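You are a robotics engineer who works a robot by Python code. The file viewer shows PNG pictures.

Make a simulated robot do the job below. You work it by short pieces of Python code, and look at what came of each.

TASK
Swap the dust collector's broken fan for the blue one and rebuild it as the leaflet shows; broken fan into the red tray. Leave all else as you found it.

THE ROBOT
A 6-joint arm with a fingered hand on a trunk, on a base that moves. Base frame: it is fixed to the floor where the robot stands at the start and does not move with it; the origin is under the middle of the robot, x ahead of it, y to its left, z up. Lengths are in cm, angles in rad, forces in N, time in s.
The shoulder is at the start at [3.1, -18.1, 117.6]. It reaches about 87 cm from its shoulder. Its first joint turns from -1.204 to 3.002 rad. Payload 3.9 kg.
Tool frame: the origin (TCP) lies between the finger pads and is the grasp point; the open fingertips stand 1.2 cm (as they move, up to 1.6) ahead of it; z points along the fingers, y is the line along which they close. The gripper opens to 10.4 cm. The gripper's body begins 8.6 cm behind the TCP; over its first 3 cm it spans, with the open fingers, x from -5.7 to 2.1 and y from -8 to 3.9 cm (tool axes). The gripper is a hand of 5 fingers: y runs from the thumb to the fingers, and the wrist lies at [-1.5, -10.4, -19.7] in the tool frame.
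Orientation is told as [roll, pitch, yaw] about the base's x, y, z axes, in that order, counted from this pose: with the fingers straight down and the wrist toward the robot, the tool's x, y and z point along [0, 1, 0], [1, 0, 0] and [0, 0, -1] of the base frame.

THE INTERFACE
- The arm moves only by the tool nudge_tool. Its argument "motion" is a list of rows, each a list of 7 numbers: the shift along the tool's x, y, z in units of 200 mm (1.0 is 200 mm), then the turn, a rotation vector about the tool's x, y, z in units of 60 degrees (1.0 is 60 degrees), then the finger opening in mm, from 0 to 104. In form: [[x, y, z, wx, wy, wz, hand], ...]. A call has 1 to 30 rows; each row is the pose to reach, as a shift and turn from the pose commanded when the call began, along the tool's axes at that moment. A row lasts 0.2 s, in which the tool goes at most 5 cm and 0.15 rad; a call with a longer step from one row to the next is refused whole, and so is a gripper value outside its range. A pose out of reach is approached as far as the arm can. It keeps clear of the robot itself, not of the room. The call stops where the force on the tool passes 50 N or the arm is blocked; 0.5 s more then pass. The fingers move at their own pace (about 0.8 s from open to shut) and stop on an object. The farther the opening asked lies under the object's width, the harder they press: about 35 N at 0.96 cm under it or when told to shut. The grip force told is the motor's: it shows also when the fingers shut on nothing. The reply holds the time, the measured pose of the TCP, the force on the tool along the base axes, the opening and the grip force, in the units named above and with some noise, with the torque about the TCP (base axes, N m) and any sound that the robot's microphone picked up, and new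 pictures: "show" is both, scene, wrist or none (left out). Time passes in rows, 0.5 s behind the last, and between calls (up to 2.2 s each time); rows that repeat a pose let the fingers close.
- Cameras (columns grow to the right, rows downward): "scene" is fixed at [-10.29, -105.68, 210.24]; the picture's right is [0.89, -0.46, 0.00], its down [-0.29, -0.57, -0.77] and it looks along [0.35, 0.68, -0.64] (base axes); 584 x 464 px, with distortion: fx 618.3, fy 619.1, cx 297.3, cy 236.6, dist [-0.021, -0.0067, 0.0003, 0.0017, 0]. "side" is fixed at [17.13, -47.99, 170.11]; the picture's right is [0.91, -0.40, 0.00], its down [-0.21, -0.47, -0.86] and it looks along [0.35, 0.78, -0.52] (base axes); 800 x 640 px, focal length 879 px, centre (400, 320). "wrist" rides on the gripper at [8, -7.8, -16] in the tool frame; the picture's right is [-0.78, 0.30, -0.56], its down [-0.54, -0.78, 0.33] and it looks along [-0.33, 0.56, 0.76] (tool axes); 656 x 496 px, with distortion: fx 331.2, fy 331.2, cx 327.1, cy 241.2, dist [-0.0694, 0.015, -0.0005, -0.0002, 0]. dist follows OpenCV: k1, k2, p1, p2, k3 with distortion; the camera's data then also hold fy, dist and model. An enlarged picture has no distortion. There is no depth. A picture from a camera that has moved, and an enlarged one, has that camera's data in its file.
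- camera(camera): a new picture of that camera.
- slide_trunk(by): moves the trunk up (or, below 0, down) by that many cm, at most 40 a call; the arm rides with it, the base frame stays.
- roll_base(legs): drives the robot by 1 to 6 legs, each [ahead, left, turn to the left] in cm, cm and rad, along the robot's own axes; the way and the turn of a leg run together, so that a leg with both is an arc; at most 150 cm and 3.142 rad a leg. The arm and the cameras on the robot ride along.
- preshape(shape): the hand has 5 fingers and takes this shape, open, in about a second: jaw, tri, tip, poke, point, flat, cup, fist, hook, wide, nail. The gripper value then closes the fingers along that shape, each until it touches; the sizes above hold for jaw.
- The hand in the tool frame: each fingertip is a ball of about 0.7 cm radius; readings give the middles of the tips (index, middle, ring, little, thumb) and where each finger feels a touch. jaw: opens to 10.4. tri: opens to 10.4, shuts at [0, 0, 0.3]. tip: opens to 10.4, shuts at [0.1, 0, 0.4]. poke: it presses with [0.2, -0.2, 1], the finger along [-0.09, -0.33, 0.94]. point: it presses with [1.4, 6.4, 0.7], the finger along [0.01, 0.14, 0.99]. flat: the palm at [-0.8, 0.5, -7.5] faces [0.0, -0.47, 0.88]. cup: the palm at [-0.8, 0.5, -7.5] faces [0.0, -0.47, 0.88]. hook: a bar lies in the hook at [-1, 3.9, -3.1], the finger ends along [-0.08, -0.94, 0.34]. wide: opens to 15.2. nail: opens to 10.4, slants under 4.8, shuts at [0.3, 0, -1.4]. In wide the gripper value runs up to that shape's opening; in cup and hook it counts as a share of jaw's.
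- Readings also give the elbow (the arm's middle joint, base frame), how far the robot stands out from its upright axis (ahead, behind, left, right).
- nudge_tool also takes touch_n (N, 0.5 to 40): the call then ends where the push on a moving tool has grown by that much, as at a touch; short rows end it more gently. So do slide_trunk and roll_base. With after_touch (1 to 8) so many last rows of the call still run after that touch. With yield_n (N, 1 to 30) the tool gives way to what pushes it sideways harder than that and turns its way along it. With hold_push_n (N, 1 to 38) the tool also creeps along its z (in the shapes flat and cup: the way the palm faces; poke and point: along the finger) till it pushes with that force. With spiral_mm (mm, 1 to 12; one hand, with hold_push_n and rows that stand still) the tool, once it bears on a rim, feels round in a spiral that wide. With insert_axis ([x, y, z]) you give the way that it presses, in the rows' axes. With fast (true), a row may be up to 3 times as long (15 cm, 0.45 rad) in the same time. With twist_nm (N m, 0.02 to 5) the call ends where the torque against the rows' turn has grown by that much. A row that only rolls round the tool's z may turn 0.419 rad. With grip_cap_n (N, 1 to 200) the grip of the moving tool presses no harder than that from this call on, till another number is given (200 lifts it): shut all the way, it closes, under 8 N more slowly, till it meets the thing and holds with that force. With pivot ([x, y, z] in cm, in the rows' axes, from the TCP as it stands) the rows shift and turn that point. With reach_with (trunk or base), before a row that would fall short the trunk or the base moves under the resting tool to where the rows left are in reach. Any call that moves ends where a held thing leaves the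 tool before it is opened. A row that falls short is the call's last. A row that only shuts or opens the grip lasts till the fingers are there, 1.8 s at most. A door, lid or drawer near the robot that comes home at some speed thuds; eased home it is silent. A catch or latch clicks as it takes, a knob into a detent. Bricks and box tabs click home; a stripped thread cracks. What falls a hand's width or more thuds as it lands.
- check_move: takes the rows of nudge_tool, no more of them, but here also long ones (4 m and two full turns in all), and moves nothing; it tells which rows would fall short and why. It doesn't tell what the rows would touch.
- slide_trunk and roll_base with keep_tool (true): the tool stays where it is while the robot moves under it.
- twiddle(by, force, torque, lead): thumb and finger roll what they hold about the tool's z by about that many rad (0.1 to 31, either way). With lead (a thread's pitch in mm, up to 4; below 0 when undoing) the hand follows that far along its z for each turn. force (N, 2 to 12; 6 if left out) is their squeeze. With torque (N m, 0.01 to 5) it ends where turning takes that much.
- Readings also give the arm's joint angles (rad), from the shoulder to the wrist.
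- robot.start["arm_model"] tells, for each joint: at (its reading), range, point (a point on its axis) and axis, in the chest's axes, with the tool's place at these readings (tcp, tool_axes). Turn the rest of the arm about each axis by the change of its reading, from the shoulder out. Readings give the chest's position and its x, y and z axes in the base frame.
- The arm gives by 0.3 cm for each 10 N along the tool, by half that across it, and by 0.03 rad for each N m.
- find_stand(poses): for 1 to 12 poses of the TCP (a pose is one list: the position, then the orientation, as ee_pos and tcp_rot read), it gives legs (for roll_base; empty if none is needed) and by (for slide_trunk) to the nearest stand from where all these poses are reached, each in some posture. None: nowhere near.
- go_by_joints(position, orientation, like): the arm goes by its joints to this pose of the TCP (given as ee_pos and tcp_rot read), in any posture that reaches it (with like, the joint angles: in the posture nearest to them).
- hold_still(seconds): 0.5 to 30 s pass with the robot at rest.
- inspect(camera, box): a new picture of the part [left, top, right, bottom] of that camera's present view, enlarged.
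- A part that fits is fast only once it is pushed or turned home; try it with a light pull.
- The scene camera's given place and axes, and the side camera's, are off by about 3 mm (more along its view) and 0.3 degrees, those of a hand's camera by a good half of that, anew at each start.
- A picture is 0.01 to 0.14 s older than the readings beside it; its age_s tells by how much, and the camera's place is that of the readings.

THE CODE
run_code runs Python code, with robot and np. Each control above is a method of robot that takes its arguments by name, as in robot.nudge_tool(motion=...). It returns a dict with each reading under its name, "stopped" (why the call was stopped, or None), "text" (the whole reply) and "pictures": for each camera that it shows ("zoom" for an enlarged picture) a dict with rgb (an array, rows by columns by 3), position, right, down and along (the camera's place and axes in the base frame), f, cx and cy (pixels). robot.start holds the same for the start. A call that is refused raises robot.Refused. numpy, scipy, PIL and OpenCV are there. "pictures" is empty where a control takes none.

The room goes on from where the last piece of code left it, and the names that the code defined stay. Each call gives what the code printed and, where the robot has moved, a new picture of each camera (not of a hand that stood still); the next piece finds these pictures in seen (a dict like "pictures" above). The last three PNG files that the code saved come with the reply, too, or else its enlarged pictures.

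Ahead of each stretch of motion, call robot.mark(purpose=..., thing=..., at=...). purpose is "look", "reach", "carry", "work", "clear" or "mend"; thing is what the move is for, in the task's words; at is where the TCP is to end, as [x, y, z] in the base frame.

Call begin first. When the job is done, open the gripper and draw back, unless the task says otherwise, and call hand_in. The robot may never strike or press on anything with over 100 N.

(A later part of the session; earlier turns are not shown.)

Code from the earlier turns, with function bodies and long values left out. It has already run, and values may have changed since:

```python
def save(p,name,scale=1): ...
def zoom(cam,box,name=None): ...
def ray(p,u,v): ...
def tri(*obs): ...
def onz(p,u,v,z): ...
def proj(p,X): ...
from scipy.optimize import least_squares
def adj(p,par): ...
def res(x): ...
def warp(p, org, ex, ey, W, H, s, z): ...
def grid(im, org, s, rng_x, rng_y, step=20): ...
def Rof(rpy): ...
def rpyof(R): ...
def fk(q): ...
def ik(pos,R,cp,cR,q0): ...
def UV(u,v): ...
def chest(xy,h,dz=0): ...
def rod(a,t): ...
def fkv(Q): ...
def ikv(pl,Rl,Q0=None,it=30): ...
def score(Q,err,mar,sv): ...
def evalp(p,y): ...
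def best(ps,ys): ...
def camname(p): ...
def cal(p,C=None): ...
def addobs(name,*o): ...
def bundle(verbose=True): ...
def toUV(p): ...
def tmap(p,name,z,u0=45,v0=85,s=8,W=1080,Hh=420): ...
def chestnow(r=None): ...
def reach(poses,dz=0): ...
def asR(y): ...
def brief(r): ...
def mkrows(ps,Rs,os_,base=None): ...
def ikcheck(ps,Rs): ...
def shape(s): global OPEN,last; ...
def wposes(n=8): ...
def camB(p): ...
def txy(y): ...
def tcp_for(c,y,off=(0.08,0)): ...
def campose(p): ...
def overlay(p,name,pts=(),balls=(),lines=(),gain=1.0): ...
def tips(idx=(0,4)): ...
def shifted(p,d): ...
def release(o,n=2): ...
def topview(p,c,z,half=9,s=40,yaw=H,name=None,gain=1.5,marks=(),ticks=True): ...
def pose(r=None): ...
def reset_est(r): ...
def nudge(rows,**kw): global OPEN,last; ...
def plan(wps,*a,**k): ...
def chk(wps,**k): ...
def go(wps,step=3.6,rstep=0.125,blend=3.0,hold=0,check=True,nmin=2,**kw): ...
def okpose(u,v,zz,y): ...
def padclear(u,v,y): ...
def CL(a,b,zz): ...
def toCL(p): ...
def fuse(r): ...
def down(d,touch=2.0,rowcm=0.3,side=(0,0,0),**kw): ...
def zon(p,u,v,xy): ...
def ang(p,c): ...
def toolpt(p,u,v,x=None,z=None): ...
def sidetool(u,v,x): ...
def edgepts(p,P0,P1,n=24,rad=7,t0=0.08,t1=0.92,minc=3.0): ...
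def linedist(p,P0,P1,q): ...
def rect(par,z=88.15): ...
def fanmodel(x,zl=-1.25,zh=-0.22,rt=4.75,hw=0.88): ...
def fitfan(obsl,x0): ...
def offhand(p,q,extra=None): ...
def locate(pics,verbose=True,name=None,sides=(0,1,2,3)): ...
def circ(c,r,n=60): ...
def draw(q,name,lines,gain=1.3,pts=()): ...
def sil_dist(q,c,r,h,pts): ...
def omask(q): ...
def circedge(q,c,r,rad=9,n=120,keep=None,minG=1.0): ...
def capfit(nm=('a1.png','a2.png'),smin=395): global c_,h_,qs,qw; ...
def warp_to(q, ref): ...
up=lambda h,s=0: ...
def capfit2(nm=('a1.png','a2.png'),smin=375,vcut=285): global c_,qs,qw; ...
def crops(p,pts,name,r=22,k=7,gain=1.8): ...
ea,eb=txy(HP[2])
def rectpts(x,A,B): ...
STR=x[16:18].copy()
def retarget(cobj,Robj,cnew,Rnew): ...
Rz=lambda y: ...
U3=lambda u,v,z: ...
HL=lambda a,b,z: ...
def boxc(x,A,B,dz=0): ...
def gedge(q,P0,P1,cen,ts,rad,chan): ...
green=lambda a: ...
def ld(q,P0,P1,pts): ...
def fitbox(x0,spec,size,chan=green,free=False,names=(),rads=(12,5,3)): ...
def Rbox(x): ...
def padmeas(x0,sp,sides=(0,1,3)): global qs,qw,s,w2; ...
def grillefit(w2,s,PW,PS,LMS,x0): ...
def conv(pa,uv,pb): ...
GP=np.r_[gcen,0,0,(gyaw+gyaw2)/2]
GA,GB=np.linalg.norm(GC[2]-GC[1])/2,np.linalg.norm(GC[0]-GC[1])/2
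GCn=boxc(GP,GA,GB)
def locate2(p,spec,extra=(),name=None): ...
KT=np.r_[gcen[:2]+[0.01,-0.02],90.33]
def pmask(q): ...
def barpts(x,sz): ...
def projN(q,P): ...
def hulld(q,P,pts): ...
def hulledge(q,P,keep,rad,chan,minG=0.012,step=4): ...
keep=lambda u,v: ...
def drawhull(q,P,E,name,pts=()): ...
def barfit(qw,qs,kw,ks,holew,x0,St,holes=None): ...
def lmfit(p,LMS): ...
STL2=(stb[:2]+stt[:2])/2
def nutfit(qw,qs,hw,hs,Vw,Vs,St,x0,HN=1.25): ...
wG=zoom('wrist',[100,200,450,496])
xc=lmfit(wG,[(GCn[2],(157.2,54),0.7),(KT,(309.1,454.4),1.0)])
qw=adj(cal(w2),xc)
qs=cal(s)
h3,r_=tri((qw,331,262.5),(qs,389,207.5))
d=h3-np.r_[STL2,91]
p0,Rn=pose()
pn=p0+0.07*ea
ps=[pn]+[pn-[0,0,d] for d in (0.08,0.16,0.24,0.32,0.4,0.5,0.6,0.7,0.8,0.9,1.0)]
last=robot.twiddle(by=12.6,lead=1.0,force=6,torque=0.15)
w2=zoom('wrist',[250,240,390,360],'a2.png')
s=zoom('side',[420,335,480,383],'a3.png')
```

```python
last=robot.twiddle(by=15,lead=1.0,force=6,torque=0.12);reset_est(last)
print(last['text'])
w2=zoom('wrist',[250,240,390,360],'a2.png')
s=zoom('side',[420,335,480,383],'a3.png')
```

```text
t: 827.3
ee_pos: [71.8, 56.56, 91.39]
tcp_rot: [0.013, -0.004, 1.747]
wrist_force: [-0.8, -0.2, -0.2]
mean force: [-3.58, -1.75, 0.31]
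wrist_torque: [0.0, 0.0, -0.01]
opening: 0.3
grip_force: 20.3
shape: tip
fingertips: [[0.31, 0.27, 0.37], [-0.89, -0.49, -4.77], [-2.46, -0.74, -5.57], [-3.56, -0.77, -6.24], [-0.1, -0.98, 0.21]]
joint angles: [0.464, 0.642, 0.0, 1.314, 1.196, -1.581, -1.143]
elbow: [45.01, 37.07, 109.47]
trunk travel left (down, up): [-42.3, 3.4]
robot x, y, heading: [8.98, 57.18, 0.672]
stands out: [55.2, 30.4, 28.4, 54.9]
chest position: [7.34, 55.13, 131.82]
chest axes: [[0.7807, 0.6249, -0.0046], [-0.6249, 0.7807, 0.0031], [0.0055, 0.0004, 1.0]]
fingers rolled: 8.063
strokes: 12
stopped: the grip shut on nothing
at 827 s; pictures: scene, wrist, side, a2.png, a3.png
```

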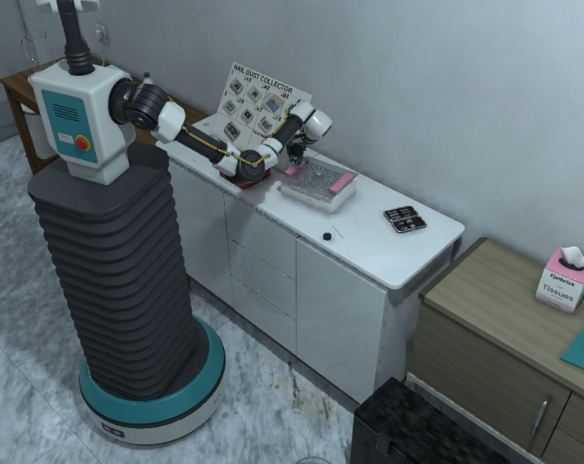

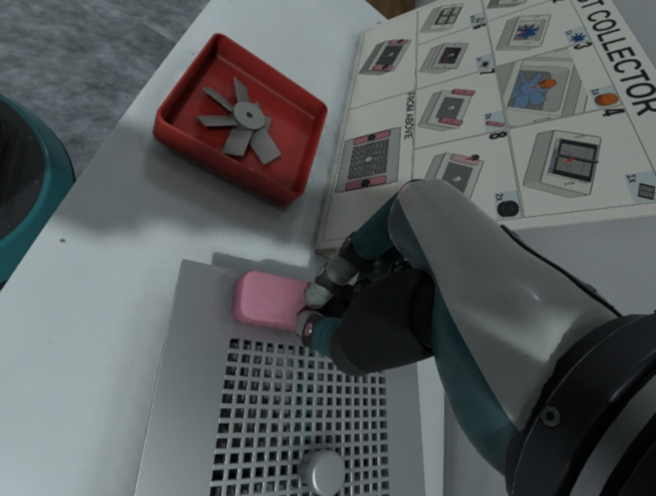

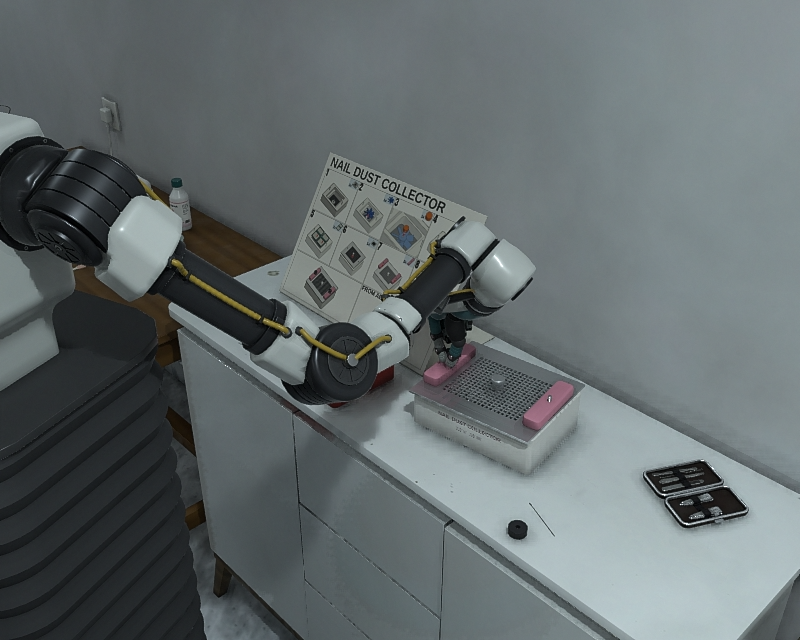

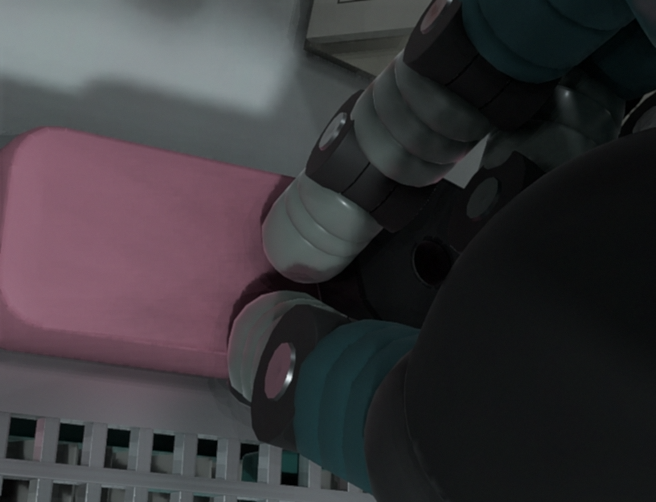

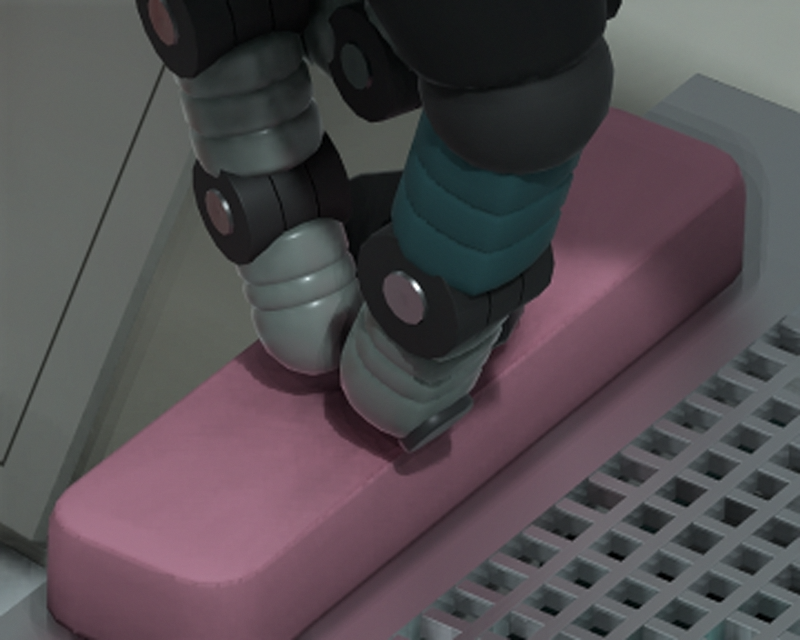

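```python
OPEN=0
sG=zoom('side',[405,315,595,467],'a3.png')
wG=zoom('wrist',[100,200,450,496],'a2.png')
print(pose()[0])
```

```text
[71.8  56.56 91.39]
at 827 s; pictures: a3.png, a2.png
```

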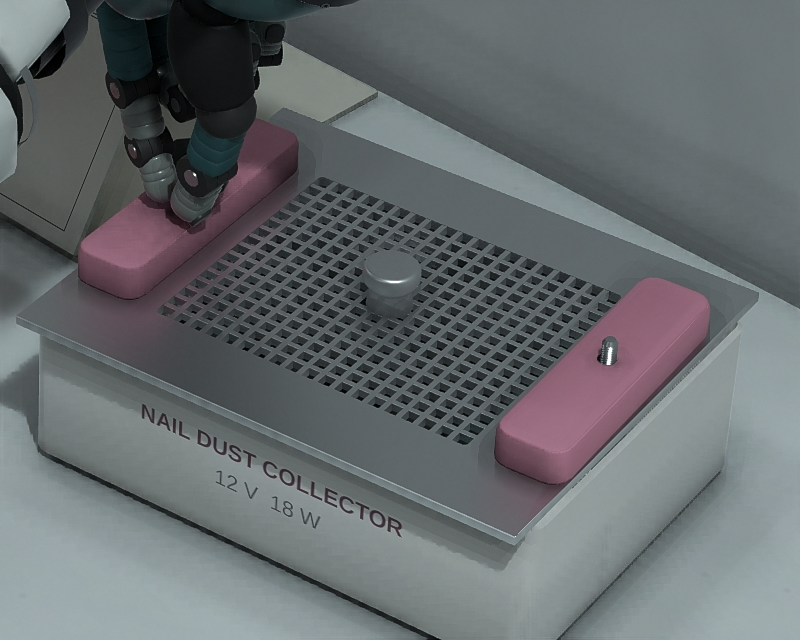

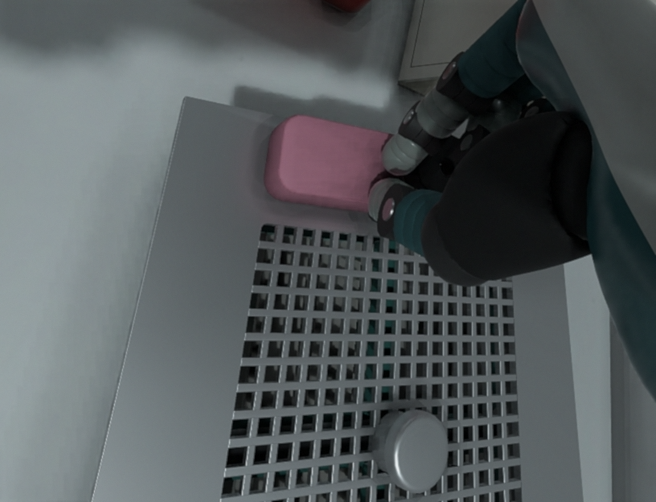

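```python
crops(sG,[(283,108),(17,318),(515,537),(758,293)],'a2.png',gain=1.3)
crops(wG,[(185,96),(419,449)],'a1.png',gain=1.3,r=40,k=4)
crops(w2,[(432,261)],'a3.png',gain=2.3,r=40,k=4)
```

```text
at 827 s; pictures: a2.png, a1.png, a3.png
```

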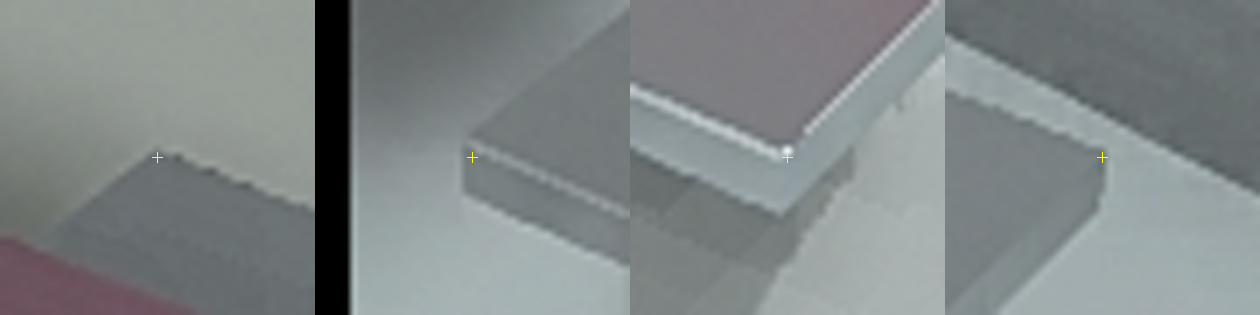

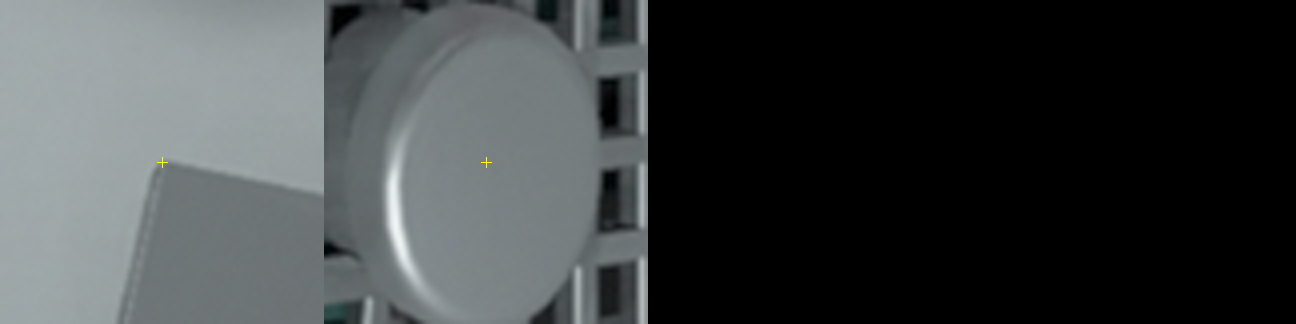

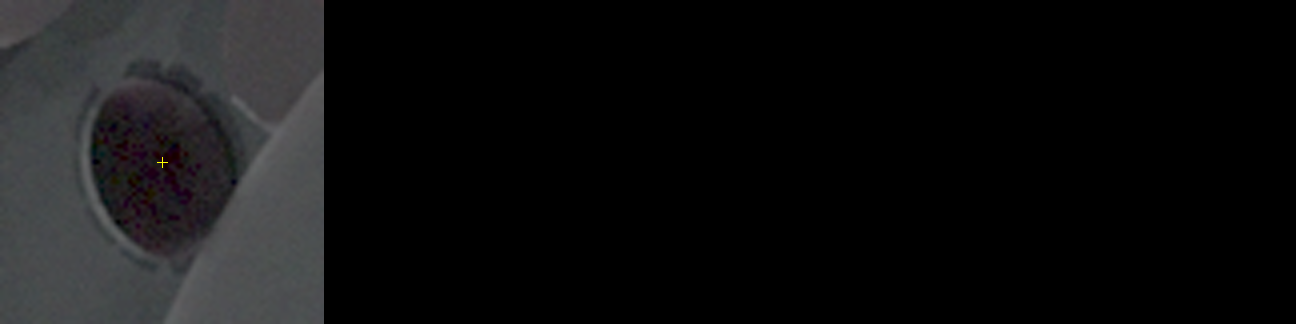

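```python
GC0=[c.copy() for c in GCn];GP0=GP.copy();STL0=STL2.copy();STR0=STR.copy();KT0=KT.copy()
def regrille(sG,pts):
    global GP,GCn,STL2,STR2,KT
    qs=cal(sG);idx=list(pts)
    f=lambda y:np.concatenate([proj(qs,boxc(np.r_[y[:2],88.45,0,0,y[2]],GA,GB)[i])-pts[i] for i in idx])
    S=least_squares(f,np.r_[GP[:2],GP[5]]);y=S.x;GP=np.r_[y[:2],88.45,0,0,y[2]];GCn=boxc(GP,GA,GB)
    D=Rz(y[2]-GP0[5])[:2,:2];mv=lambda p:y[:2]+D@(p[:2]-GP0[:2])
    STL2=mv(STL0);STR2=mv(STR0);KT=np.r_[mv(KT0),KT0[2]]
    print('grille',GP.round(3),'moved',(GP-GP0).round(3),'res',S.fun.round(1),'STL',STL2,'STR',STR2)
regrille(sG,{1:(283.6,106.7),2:(15.8,314.8),3:(515,536.2),0:(758.5,292)})
xc=lmfit(wG,[(GCn[2],(184.7,95.3),0.7),(KT,(421.5,452),1.2)])
qw=adj(cal(w2),xc);o,d=ray(qw,432.5,262)
t=(STL2-o[:2])@d[:2]/(d[:2]@d[:2]);print('nut top on the stud axis',o+t*d, 'TCP',campose(w2)[0]+xc[3:])
```

```text
grille [77.69 49.76 88.45  0.    0.    0.5 ] moved [ 0.35  0.47  0.    0.    0.   -0.06] res [-0.5 -0.3 -0.  -0.1 -0.2  0.2  0.7 -0.1] STL [73.34 57.73] STR [82.03 41.55]
corr [ 0.3 -0.1 -0.3] [0.07 0.11 0.14] res [ 0.4 -0.5 -0.1  0.5]
nut top on the stud axis [73.33 57.73 91.64] TCP [72.05 56.67 91.61]
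at 827 s; pictures: none, as the robot has not moved
```

```python
robot.mark(purpose='mend',thing='left thumb nut',at=[73.3,57.7,91.45])
p0,Rc=pose();pp=campose(w2)[0]+xc[3:]
d=np.r_[STL2-pp[:2],0];print(d)
R1=Rof([0,0,2.0]);Rm=Rof([0.006,0,1.87])
nudge(mkrows([p0,p0+d*0.35,p0+d*0.7,p0+d,p0+d],[Rc,Rof([0.008,0,1.83]),Rof([0.004,0,1.92]),R1,R1],[40]*5))
w2=zoom('wrist',[250,240,390,360],'a2.png')
s=zoom('side',[420,335,480,383],'a3.png')
```

```text
[1.29 1.06 0.  ]
t 829.5 pos [73.32, 57.52, 91.39] rot [0.005, 0.0, 2.0] F [0.1, -0.7, -0.1] T [0.08, -0.01, 0.01] open 4.01 grip 0.0 stopped None
   | joints allow a turn about the tool's z of: [4.014, -0.349]
   est [73.28 57.54 91.39] [0.004, 0.0, 2.0]
at 830 s; pictures: scene, wrist, side, a2.png, a3.png
```

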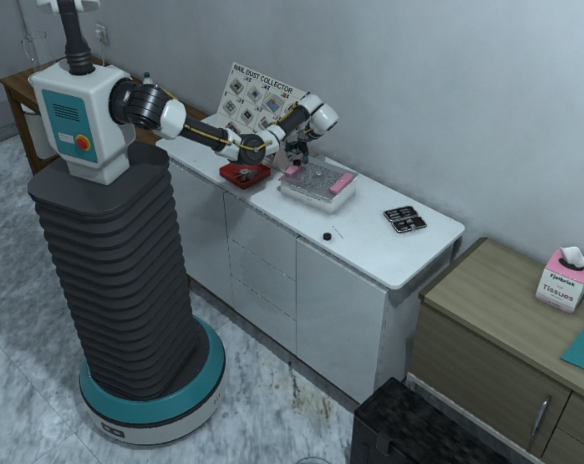

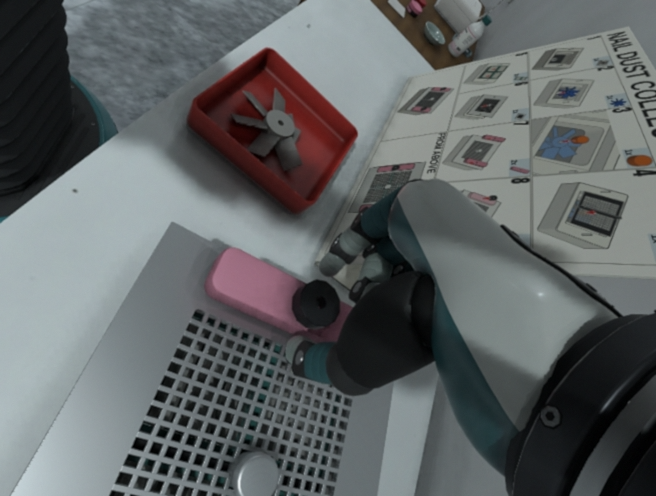

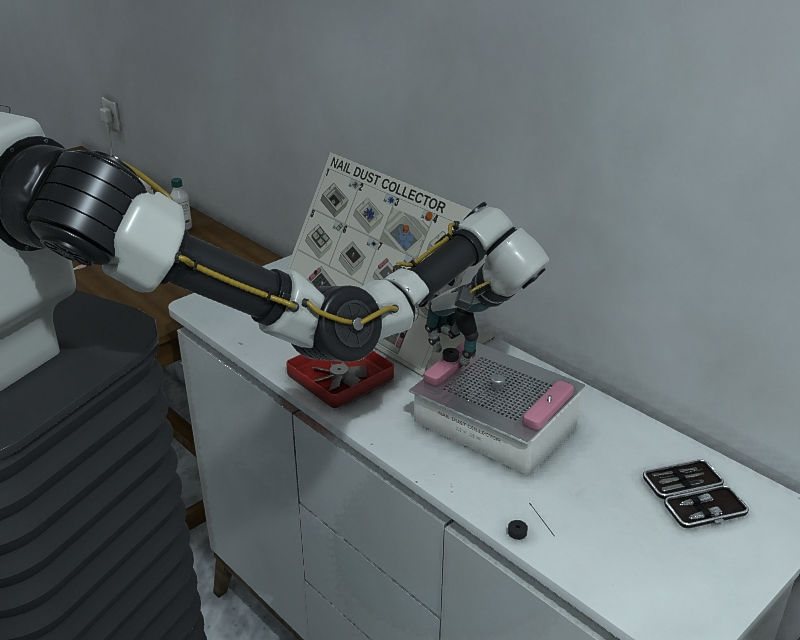

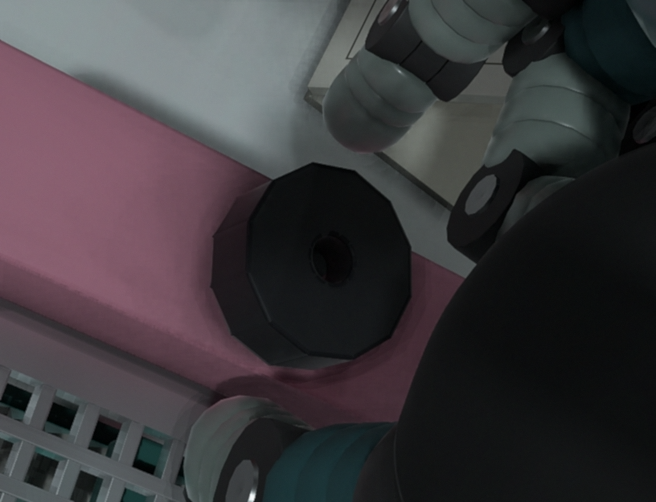

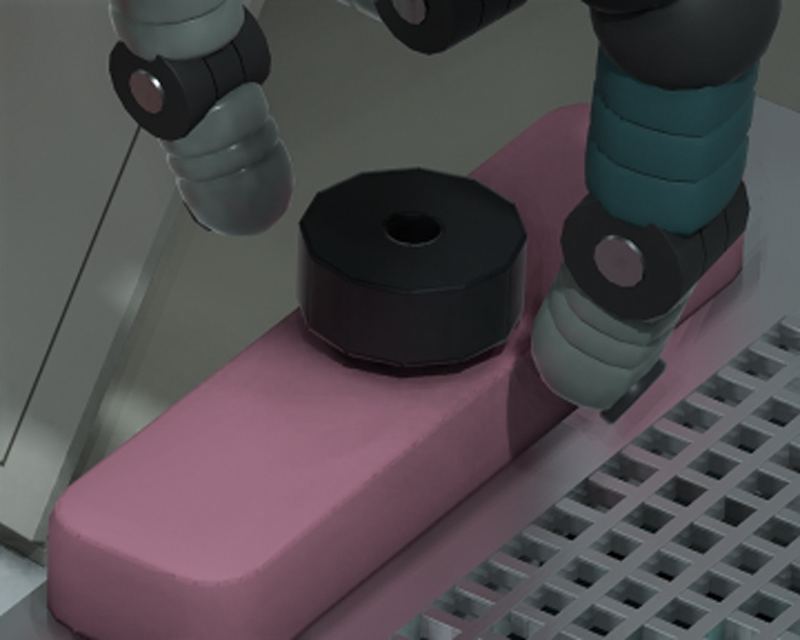

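```python
def axz(q,uv,St):
    o,d=ray(q,*uv);t=(St-o[:2])@d[:2]/(d[:2]@d[:2]);return o+t*d
qs=cal(s);print('now',axz(qs,(413,228),STL2),STL2)
print('after 1st twiddle',axz(qs,(381.5,265),STL0),' at thread start',axz(qs,(382,244),STL0))
print('tri',tri((cal(w2),332,259),(qs,413,228)))
ims=[]
for n in ['n1','n2','n3','s_a','s_b','ZS','zs','zs2','zs3','s3','sA','sB','s4']:
    q=globals()[n];uv=proj(cal(q),np.r_[STL0,91.48]);print(n,round(q['f']),np.round(q['position'],0),uv)
```

```text
now [73.34 57.73 91.47] [73.34 57.73]
after 1st twiddle [72.53 56.99 91.59]  at thread start [72.53 56.99 91.89]
tri (array([73.28, 57.62, 91.55]), [0.0, 0.0])
n1 14067 [ 17. -48. 170.] [377.07 231.41]
n2 14067 [ 17. -48. 170.] [-1254.93  -360.59]
n3 3288 [ 57.  57. 124.] [349.13 255.36]
s_a 2813 [ 17. -48. 170.] [923.41 401.48]
s_b 2344 [ 17. -48. 170.] [ 182.81 -118.73]
ZS 3574 [ -10. -106.  210.] [157.54 108.63]
zs 3574 [ -10. -106.  210.] [152.18 102.61]
zs2 2749 [ -10. -106.  210.] [-193.81 -121.12]
zs3 2091 [ -10. -106.  210.] [498.9  366.57]
s3 10048 [ 17. -48. 170.] [326.45 348.19]
sA 14067 [ 17. -48. 170.] [377.07 311.41]
sB 10048 [ 17. -48. 170.] [ -187.85 -1594.71]
s4 10048 [ 17. -48. 170.] [326.45 348.19]
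at 830 s; pictures: none, as the robot has not moved
```

```python
def nutphase(w2,Vp,z):
    V=np.array([onz(cal(w2),*uv,z) for uv in Vp]);c=V.mean(0);an=np.arctan2(*(V-c)[:,1::-1].T);return c,np.angle(np.mean(np.exp(12j*an)))/12+np.pi/12
k3,_=tri((cal(w2),332,259),(qs,413,228));pp,Rr=campose(w2)
c,ph=nutphase(w2,[(313,163),(354,170),(390,203),(411,250),(411,300),(390,341),(353,359),(310,356),(271,322),(249,272),(251,222),(275,181)],k3[2])
yf=ph+np.round((1.95-ph)/(np.pi/6))*np.pi/6;print(Rr.T@(k3-pp),c,yf)
ax,ay=txy(yf);d=np.r_[(k3-pp)[:2],0]+0.05*ay+[0,0,0.08]
robot.mark(purpose='work',thing='left thumb nut',at=[73.3,57.7,91.45])
p0,Rc=pose();R1=Rof([0,0,yf]);Rm=Rof([0,0,(yf+2.0)/2])
nudge(mkrows([p0+d/2,p0+d,p0+d,p0+d,p0+d],[Rm,R1,R1,R1,R1],[36,34,12,12,12]),grip_cap_n=10)
print(last['fingertips'])
w2=zoom('wrist',[250,240,390,360],'a2.png')
s=zoom('side',[420,335,480,383],'a3.png')
```

```text
[0.1  0.05 0.02] [73.31 57.62 91.55] 1.8309033665407133
t 832.0 pos [73.19, 57.59, 91.54] rot [-0.001, -0.001, 1.831] F [-0.9, 0.3, 0.3] T [0.0, 0.03, 0.01] open 2.32 grip 10.2 stopped None
   | mean force: [0.02, 0.1, 0.18]
   | touch: [[-0.02, 1.4, 0.46], -, -, -, [0.02, -1.28, 0.33]]
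   | joints allow a turn about the tool's z of: [3.84, -0.524]
   est [73.18 57.59 91.52] [-0.001, -0.001, 1.831]
[[0.05, 1.79, 0.43], [-0.75, -0.36, -5.45], [-2.55, -0.7, -6.19], [-3.6, -0.69, -6.82], [-0.01, -1.87, 0.28]]
at 832 s; pictures: scene, wrist, side, a2.png, a3.png
```

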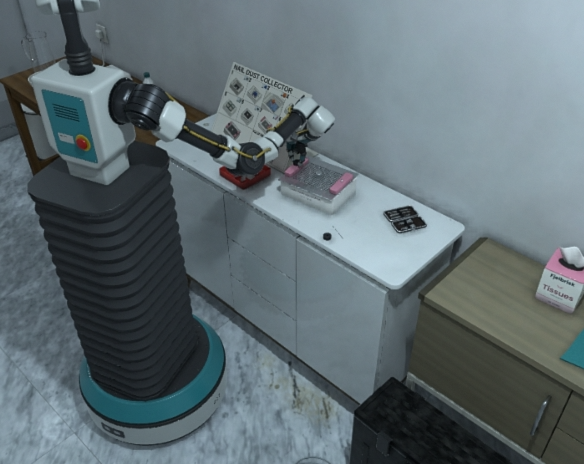

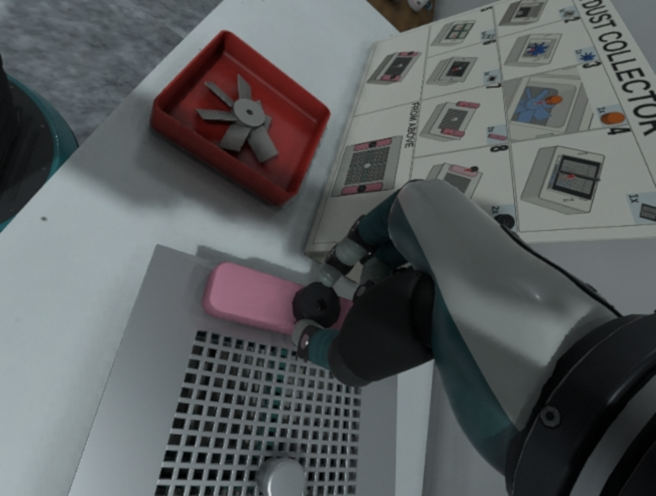

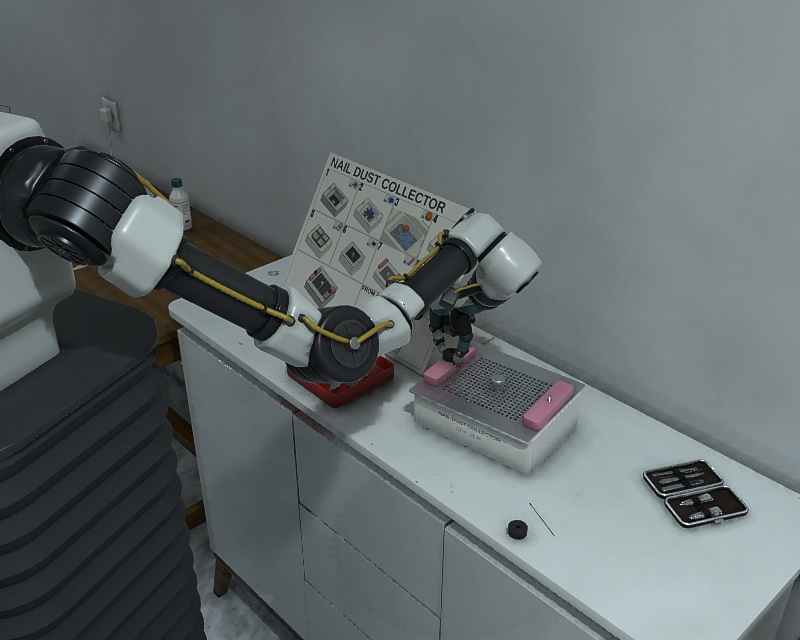

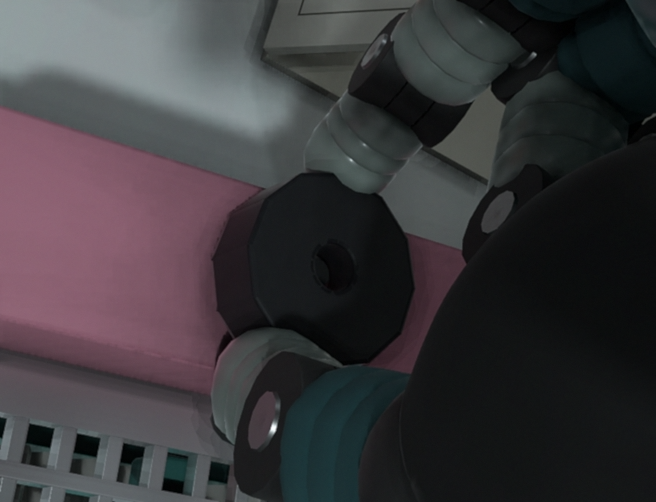

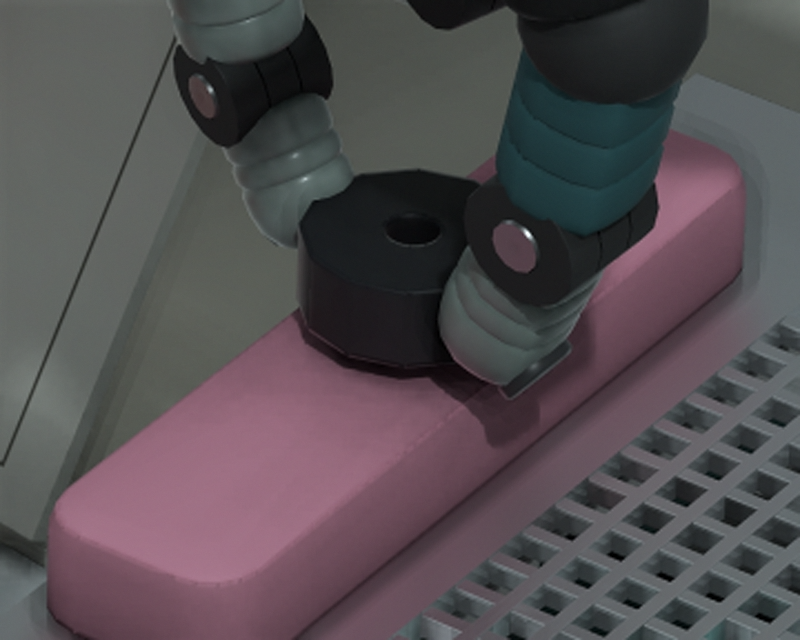

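```python
sb0=s
rows=[[0,0,0,0,0,0.035*(i+1)/(np.pi/3),12] for i in range(12)]
nudge(rows,twist_nm=0.10)
print(last['fingertips'])
w2=zoom('wrist',[250,240,390,360],'a2.png')
s=zoom('side',[420,335,480,383],'a3.png')
```

```text
t 834.0 pos [73.14, 57.61, 91.51] rot [0.005, -0.002, 1.669] F [-1.2, -0.6, 0.1] T [-0.01, 0.02, 0.11] open 2.45 grip 10.4 stopped stopped in row 6: the torque grew by the amount asked; the commanded pose is now the measured one
   | touch: [[-0.01, 1.44, 0.26], -, -, -, [-0.11, -1.35, 0.26]]
   | joints allow a turn about the tool's z of: [3.665, -0.698]
   | stopped in row 6: the torque grew by the amount asked; the commanded pose is now the measured one
   est [73.14 57.61 91.51] [0.005, -0.002, 1.669]
[[0.07, 1.73, 0.29], [-0.83, -0.31, -5.88], [-2.53, -0.44, -6.6], [-3.7, -0.56, -7.17], [-0.28, -1.92, 0.3]]
at 834 s; pictures: scene, wrist, side, a2.png, a3.png
```

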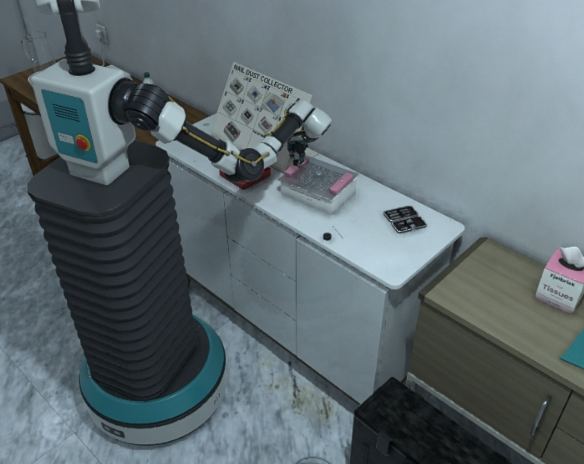

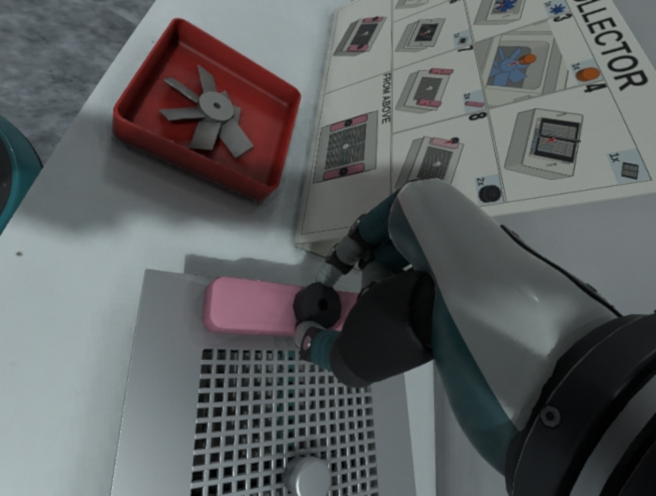

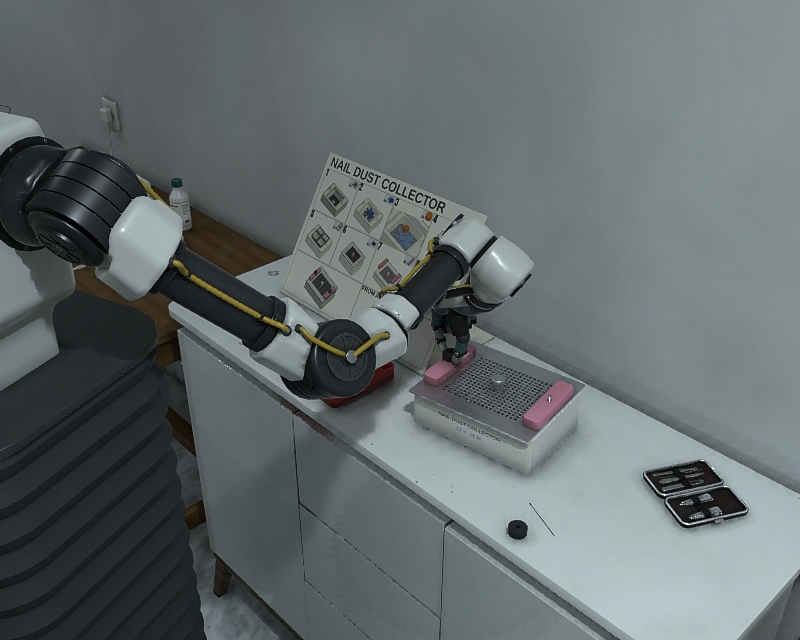

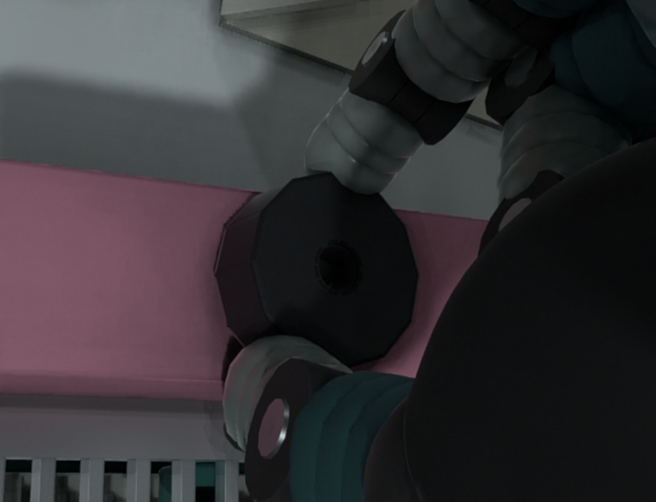

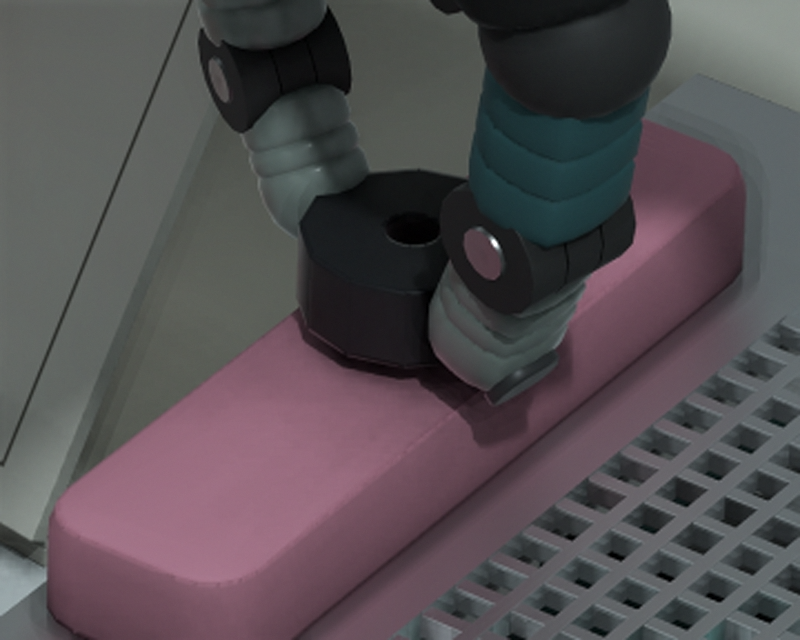

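```python
robot.mark(purpose='clear',thing='left thumb nut',at=[73.2,57.6,94])
p0,Rc=pose()
nudge(mkrows([p0],[Rc],[40]))
sn=zoom('side',[483,500,553,556],'a3.png')
```

```text
t 836.0 pos [73.04, 57.72, 91.53] rot [0.003, -0.002, 1.669] F [0.5, -0.3, -0.2] T [-0.06, -0.03, 0.0] open 4.19 grip 0.2 stopped None
   | mean force: [-0.47, -0.09, 0.14]
   | joints allow a turn about the tool's z of: [3.665, -0.698]
   est [73.14 57.61 91.51] [0.005, -0.002, 1.669]
at 836 s; pictures: scene, wrist, side, a3.png
```

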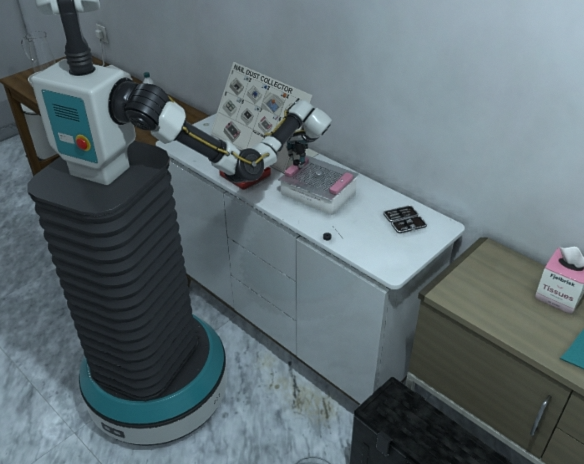

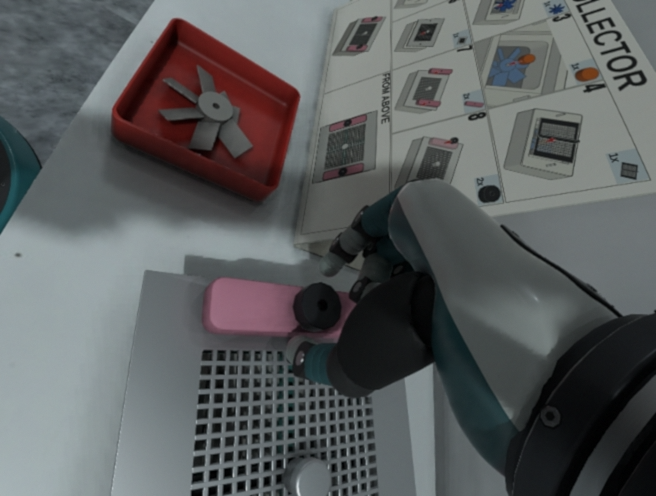

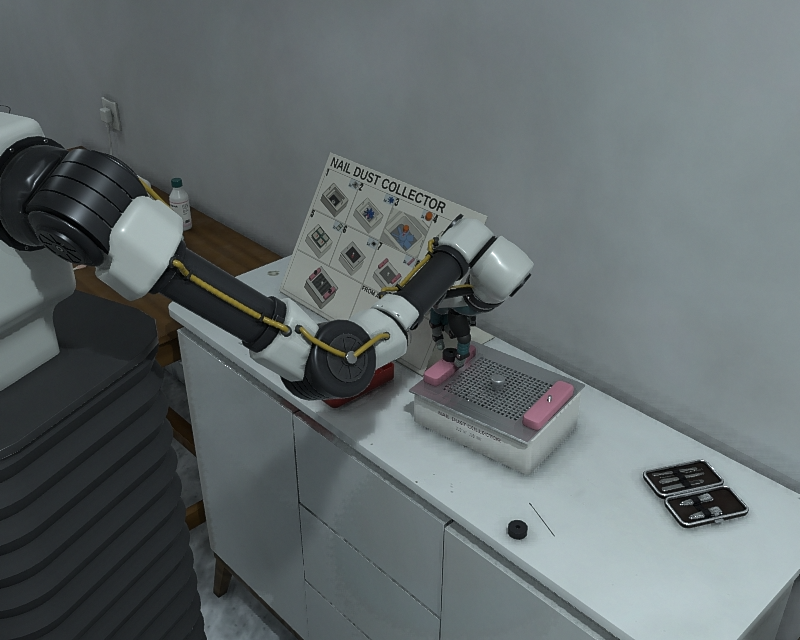

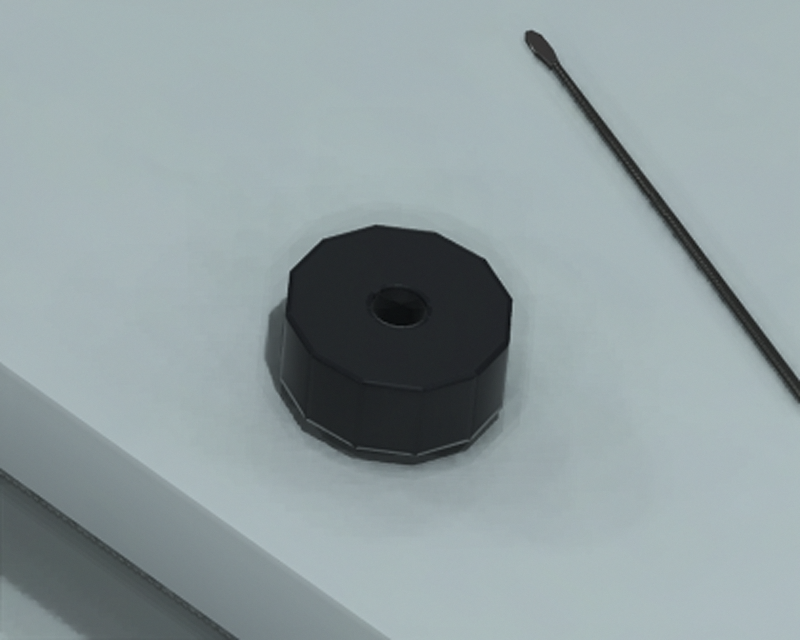

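```python
c,ph=nutphase(sn,[(377,225),(436,232),(485,259),(512,299),(510,343),(476,376),(421,390),(361,383),(311,356),(286,315),(290,271),(323,238)],82.5)
yn=ph+np.round((-1.05-ph)/(np.pi/6))*np.pi/6;print(c,yn,onz(cal(sn),399,305,82.5))
gn=np.r_[c[:2],0]
robot.mark(purpose='reach',thing='right thumb nut',at=[float(gn[0]),float(gn[1]),82.5])
p0,Rc=pose()
wps=[(p0+[0,0,2.0],1.62,40),(HL(5,0,94.3),0.7,40),(HL(-2,-2,93.8),-0.6,40),(HL(-9,-10,92.0),-1.03,41),(gn+[0,0,87.5],yn,42),(gn+[0,0,84.6],yn,42)]
ps,Rs,os_=plan(wps,3.2,0.14,2.0,2);print(len(ps))
print(chk(wps,step=3.2,rstep=0.14,blend=2.0)['text'])
```

```text
[68.33 26.7  82.5 ] -1.1204104750722315 [68.34 26.73 82.5 ]
26
every row is in reach
fingertips at the last pose, as now bent (base frame): [[69.5, 24.2, 84.3], [67.4, 26.7, 89.3], [65.8, 26.2, 90.2], [64.7, 25.9, 90.8], [67.1, 29.2, 84.3]]
at 836 s; pictures: scene, wrist, side
```

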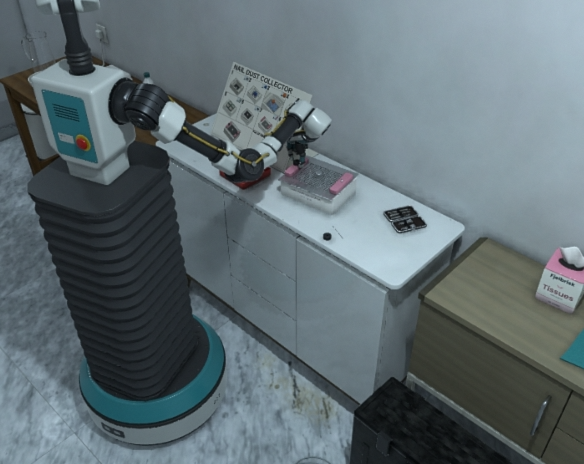

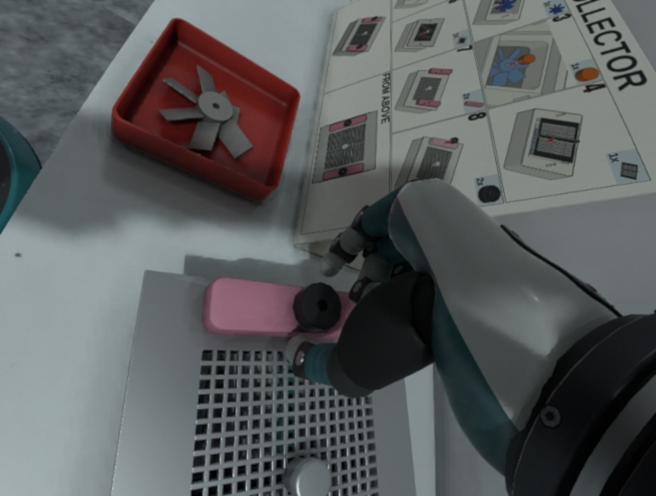

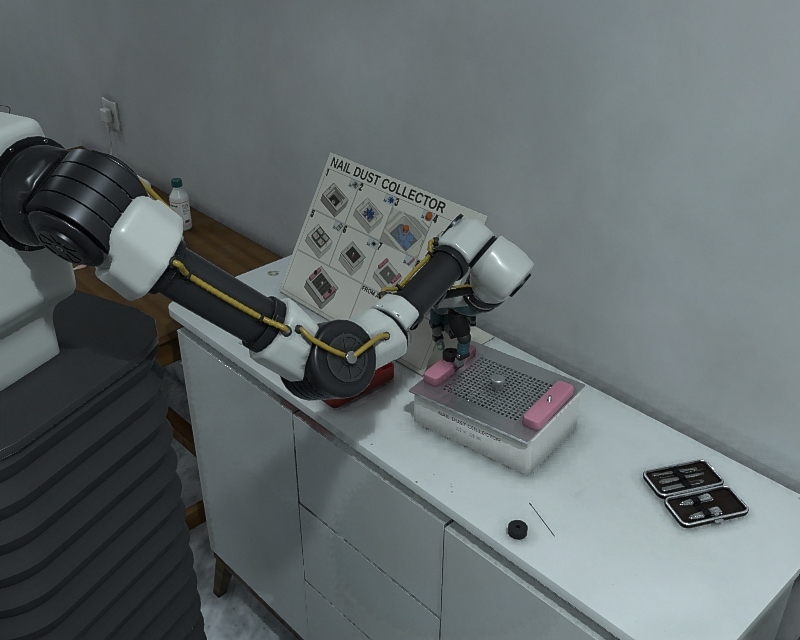

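```python
wps[0]=(p0+[0,0,2.9],1.62,40)
ps,Rs,os_=plan(wps,3.2,0.14,1.5,2);print(len(ps),[np.round(p-p0,1).tolist() for p in ps[:4]])
go(wps,step=3.2,rstep=0.14,blend=1.5,hold=1)
w2=zoom('wrist',[250,240,390,360],'a2.png')
s=zoom('side',[483,500,553,556],'a3.png')
sG=zoom('side',[405,315,595,467],'a1.png')
```

```text
26 [[0.0, 0.0, 1.3], [0.1, -0.4, 2.9], [0.4, -1.0, 2.9], [0.6, -1.7, 2.9]]
t 842.5 pos [68.24, 26.63, 84.61] rot [0.003, -0.002, -1.117] F [-0.4, -0.1, -0.6] T [0.03, 0.02, 0.0] open 4.29 grip 0.0 stopped None
   | joints allow a turn about the tool's z of: [1.745, -0.698]
   est [68.24 26.63 84.61] [0.003, -0.002, -1.117]
at 843 s; pictures: scene, wrist, side, a2.png, a3.png, a1.png
```

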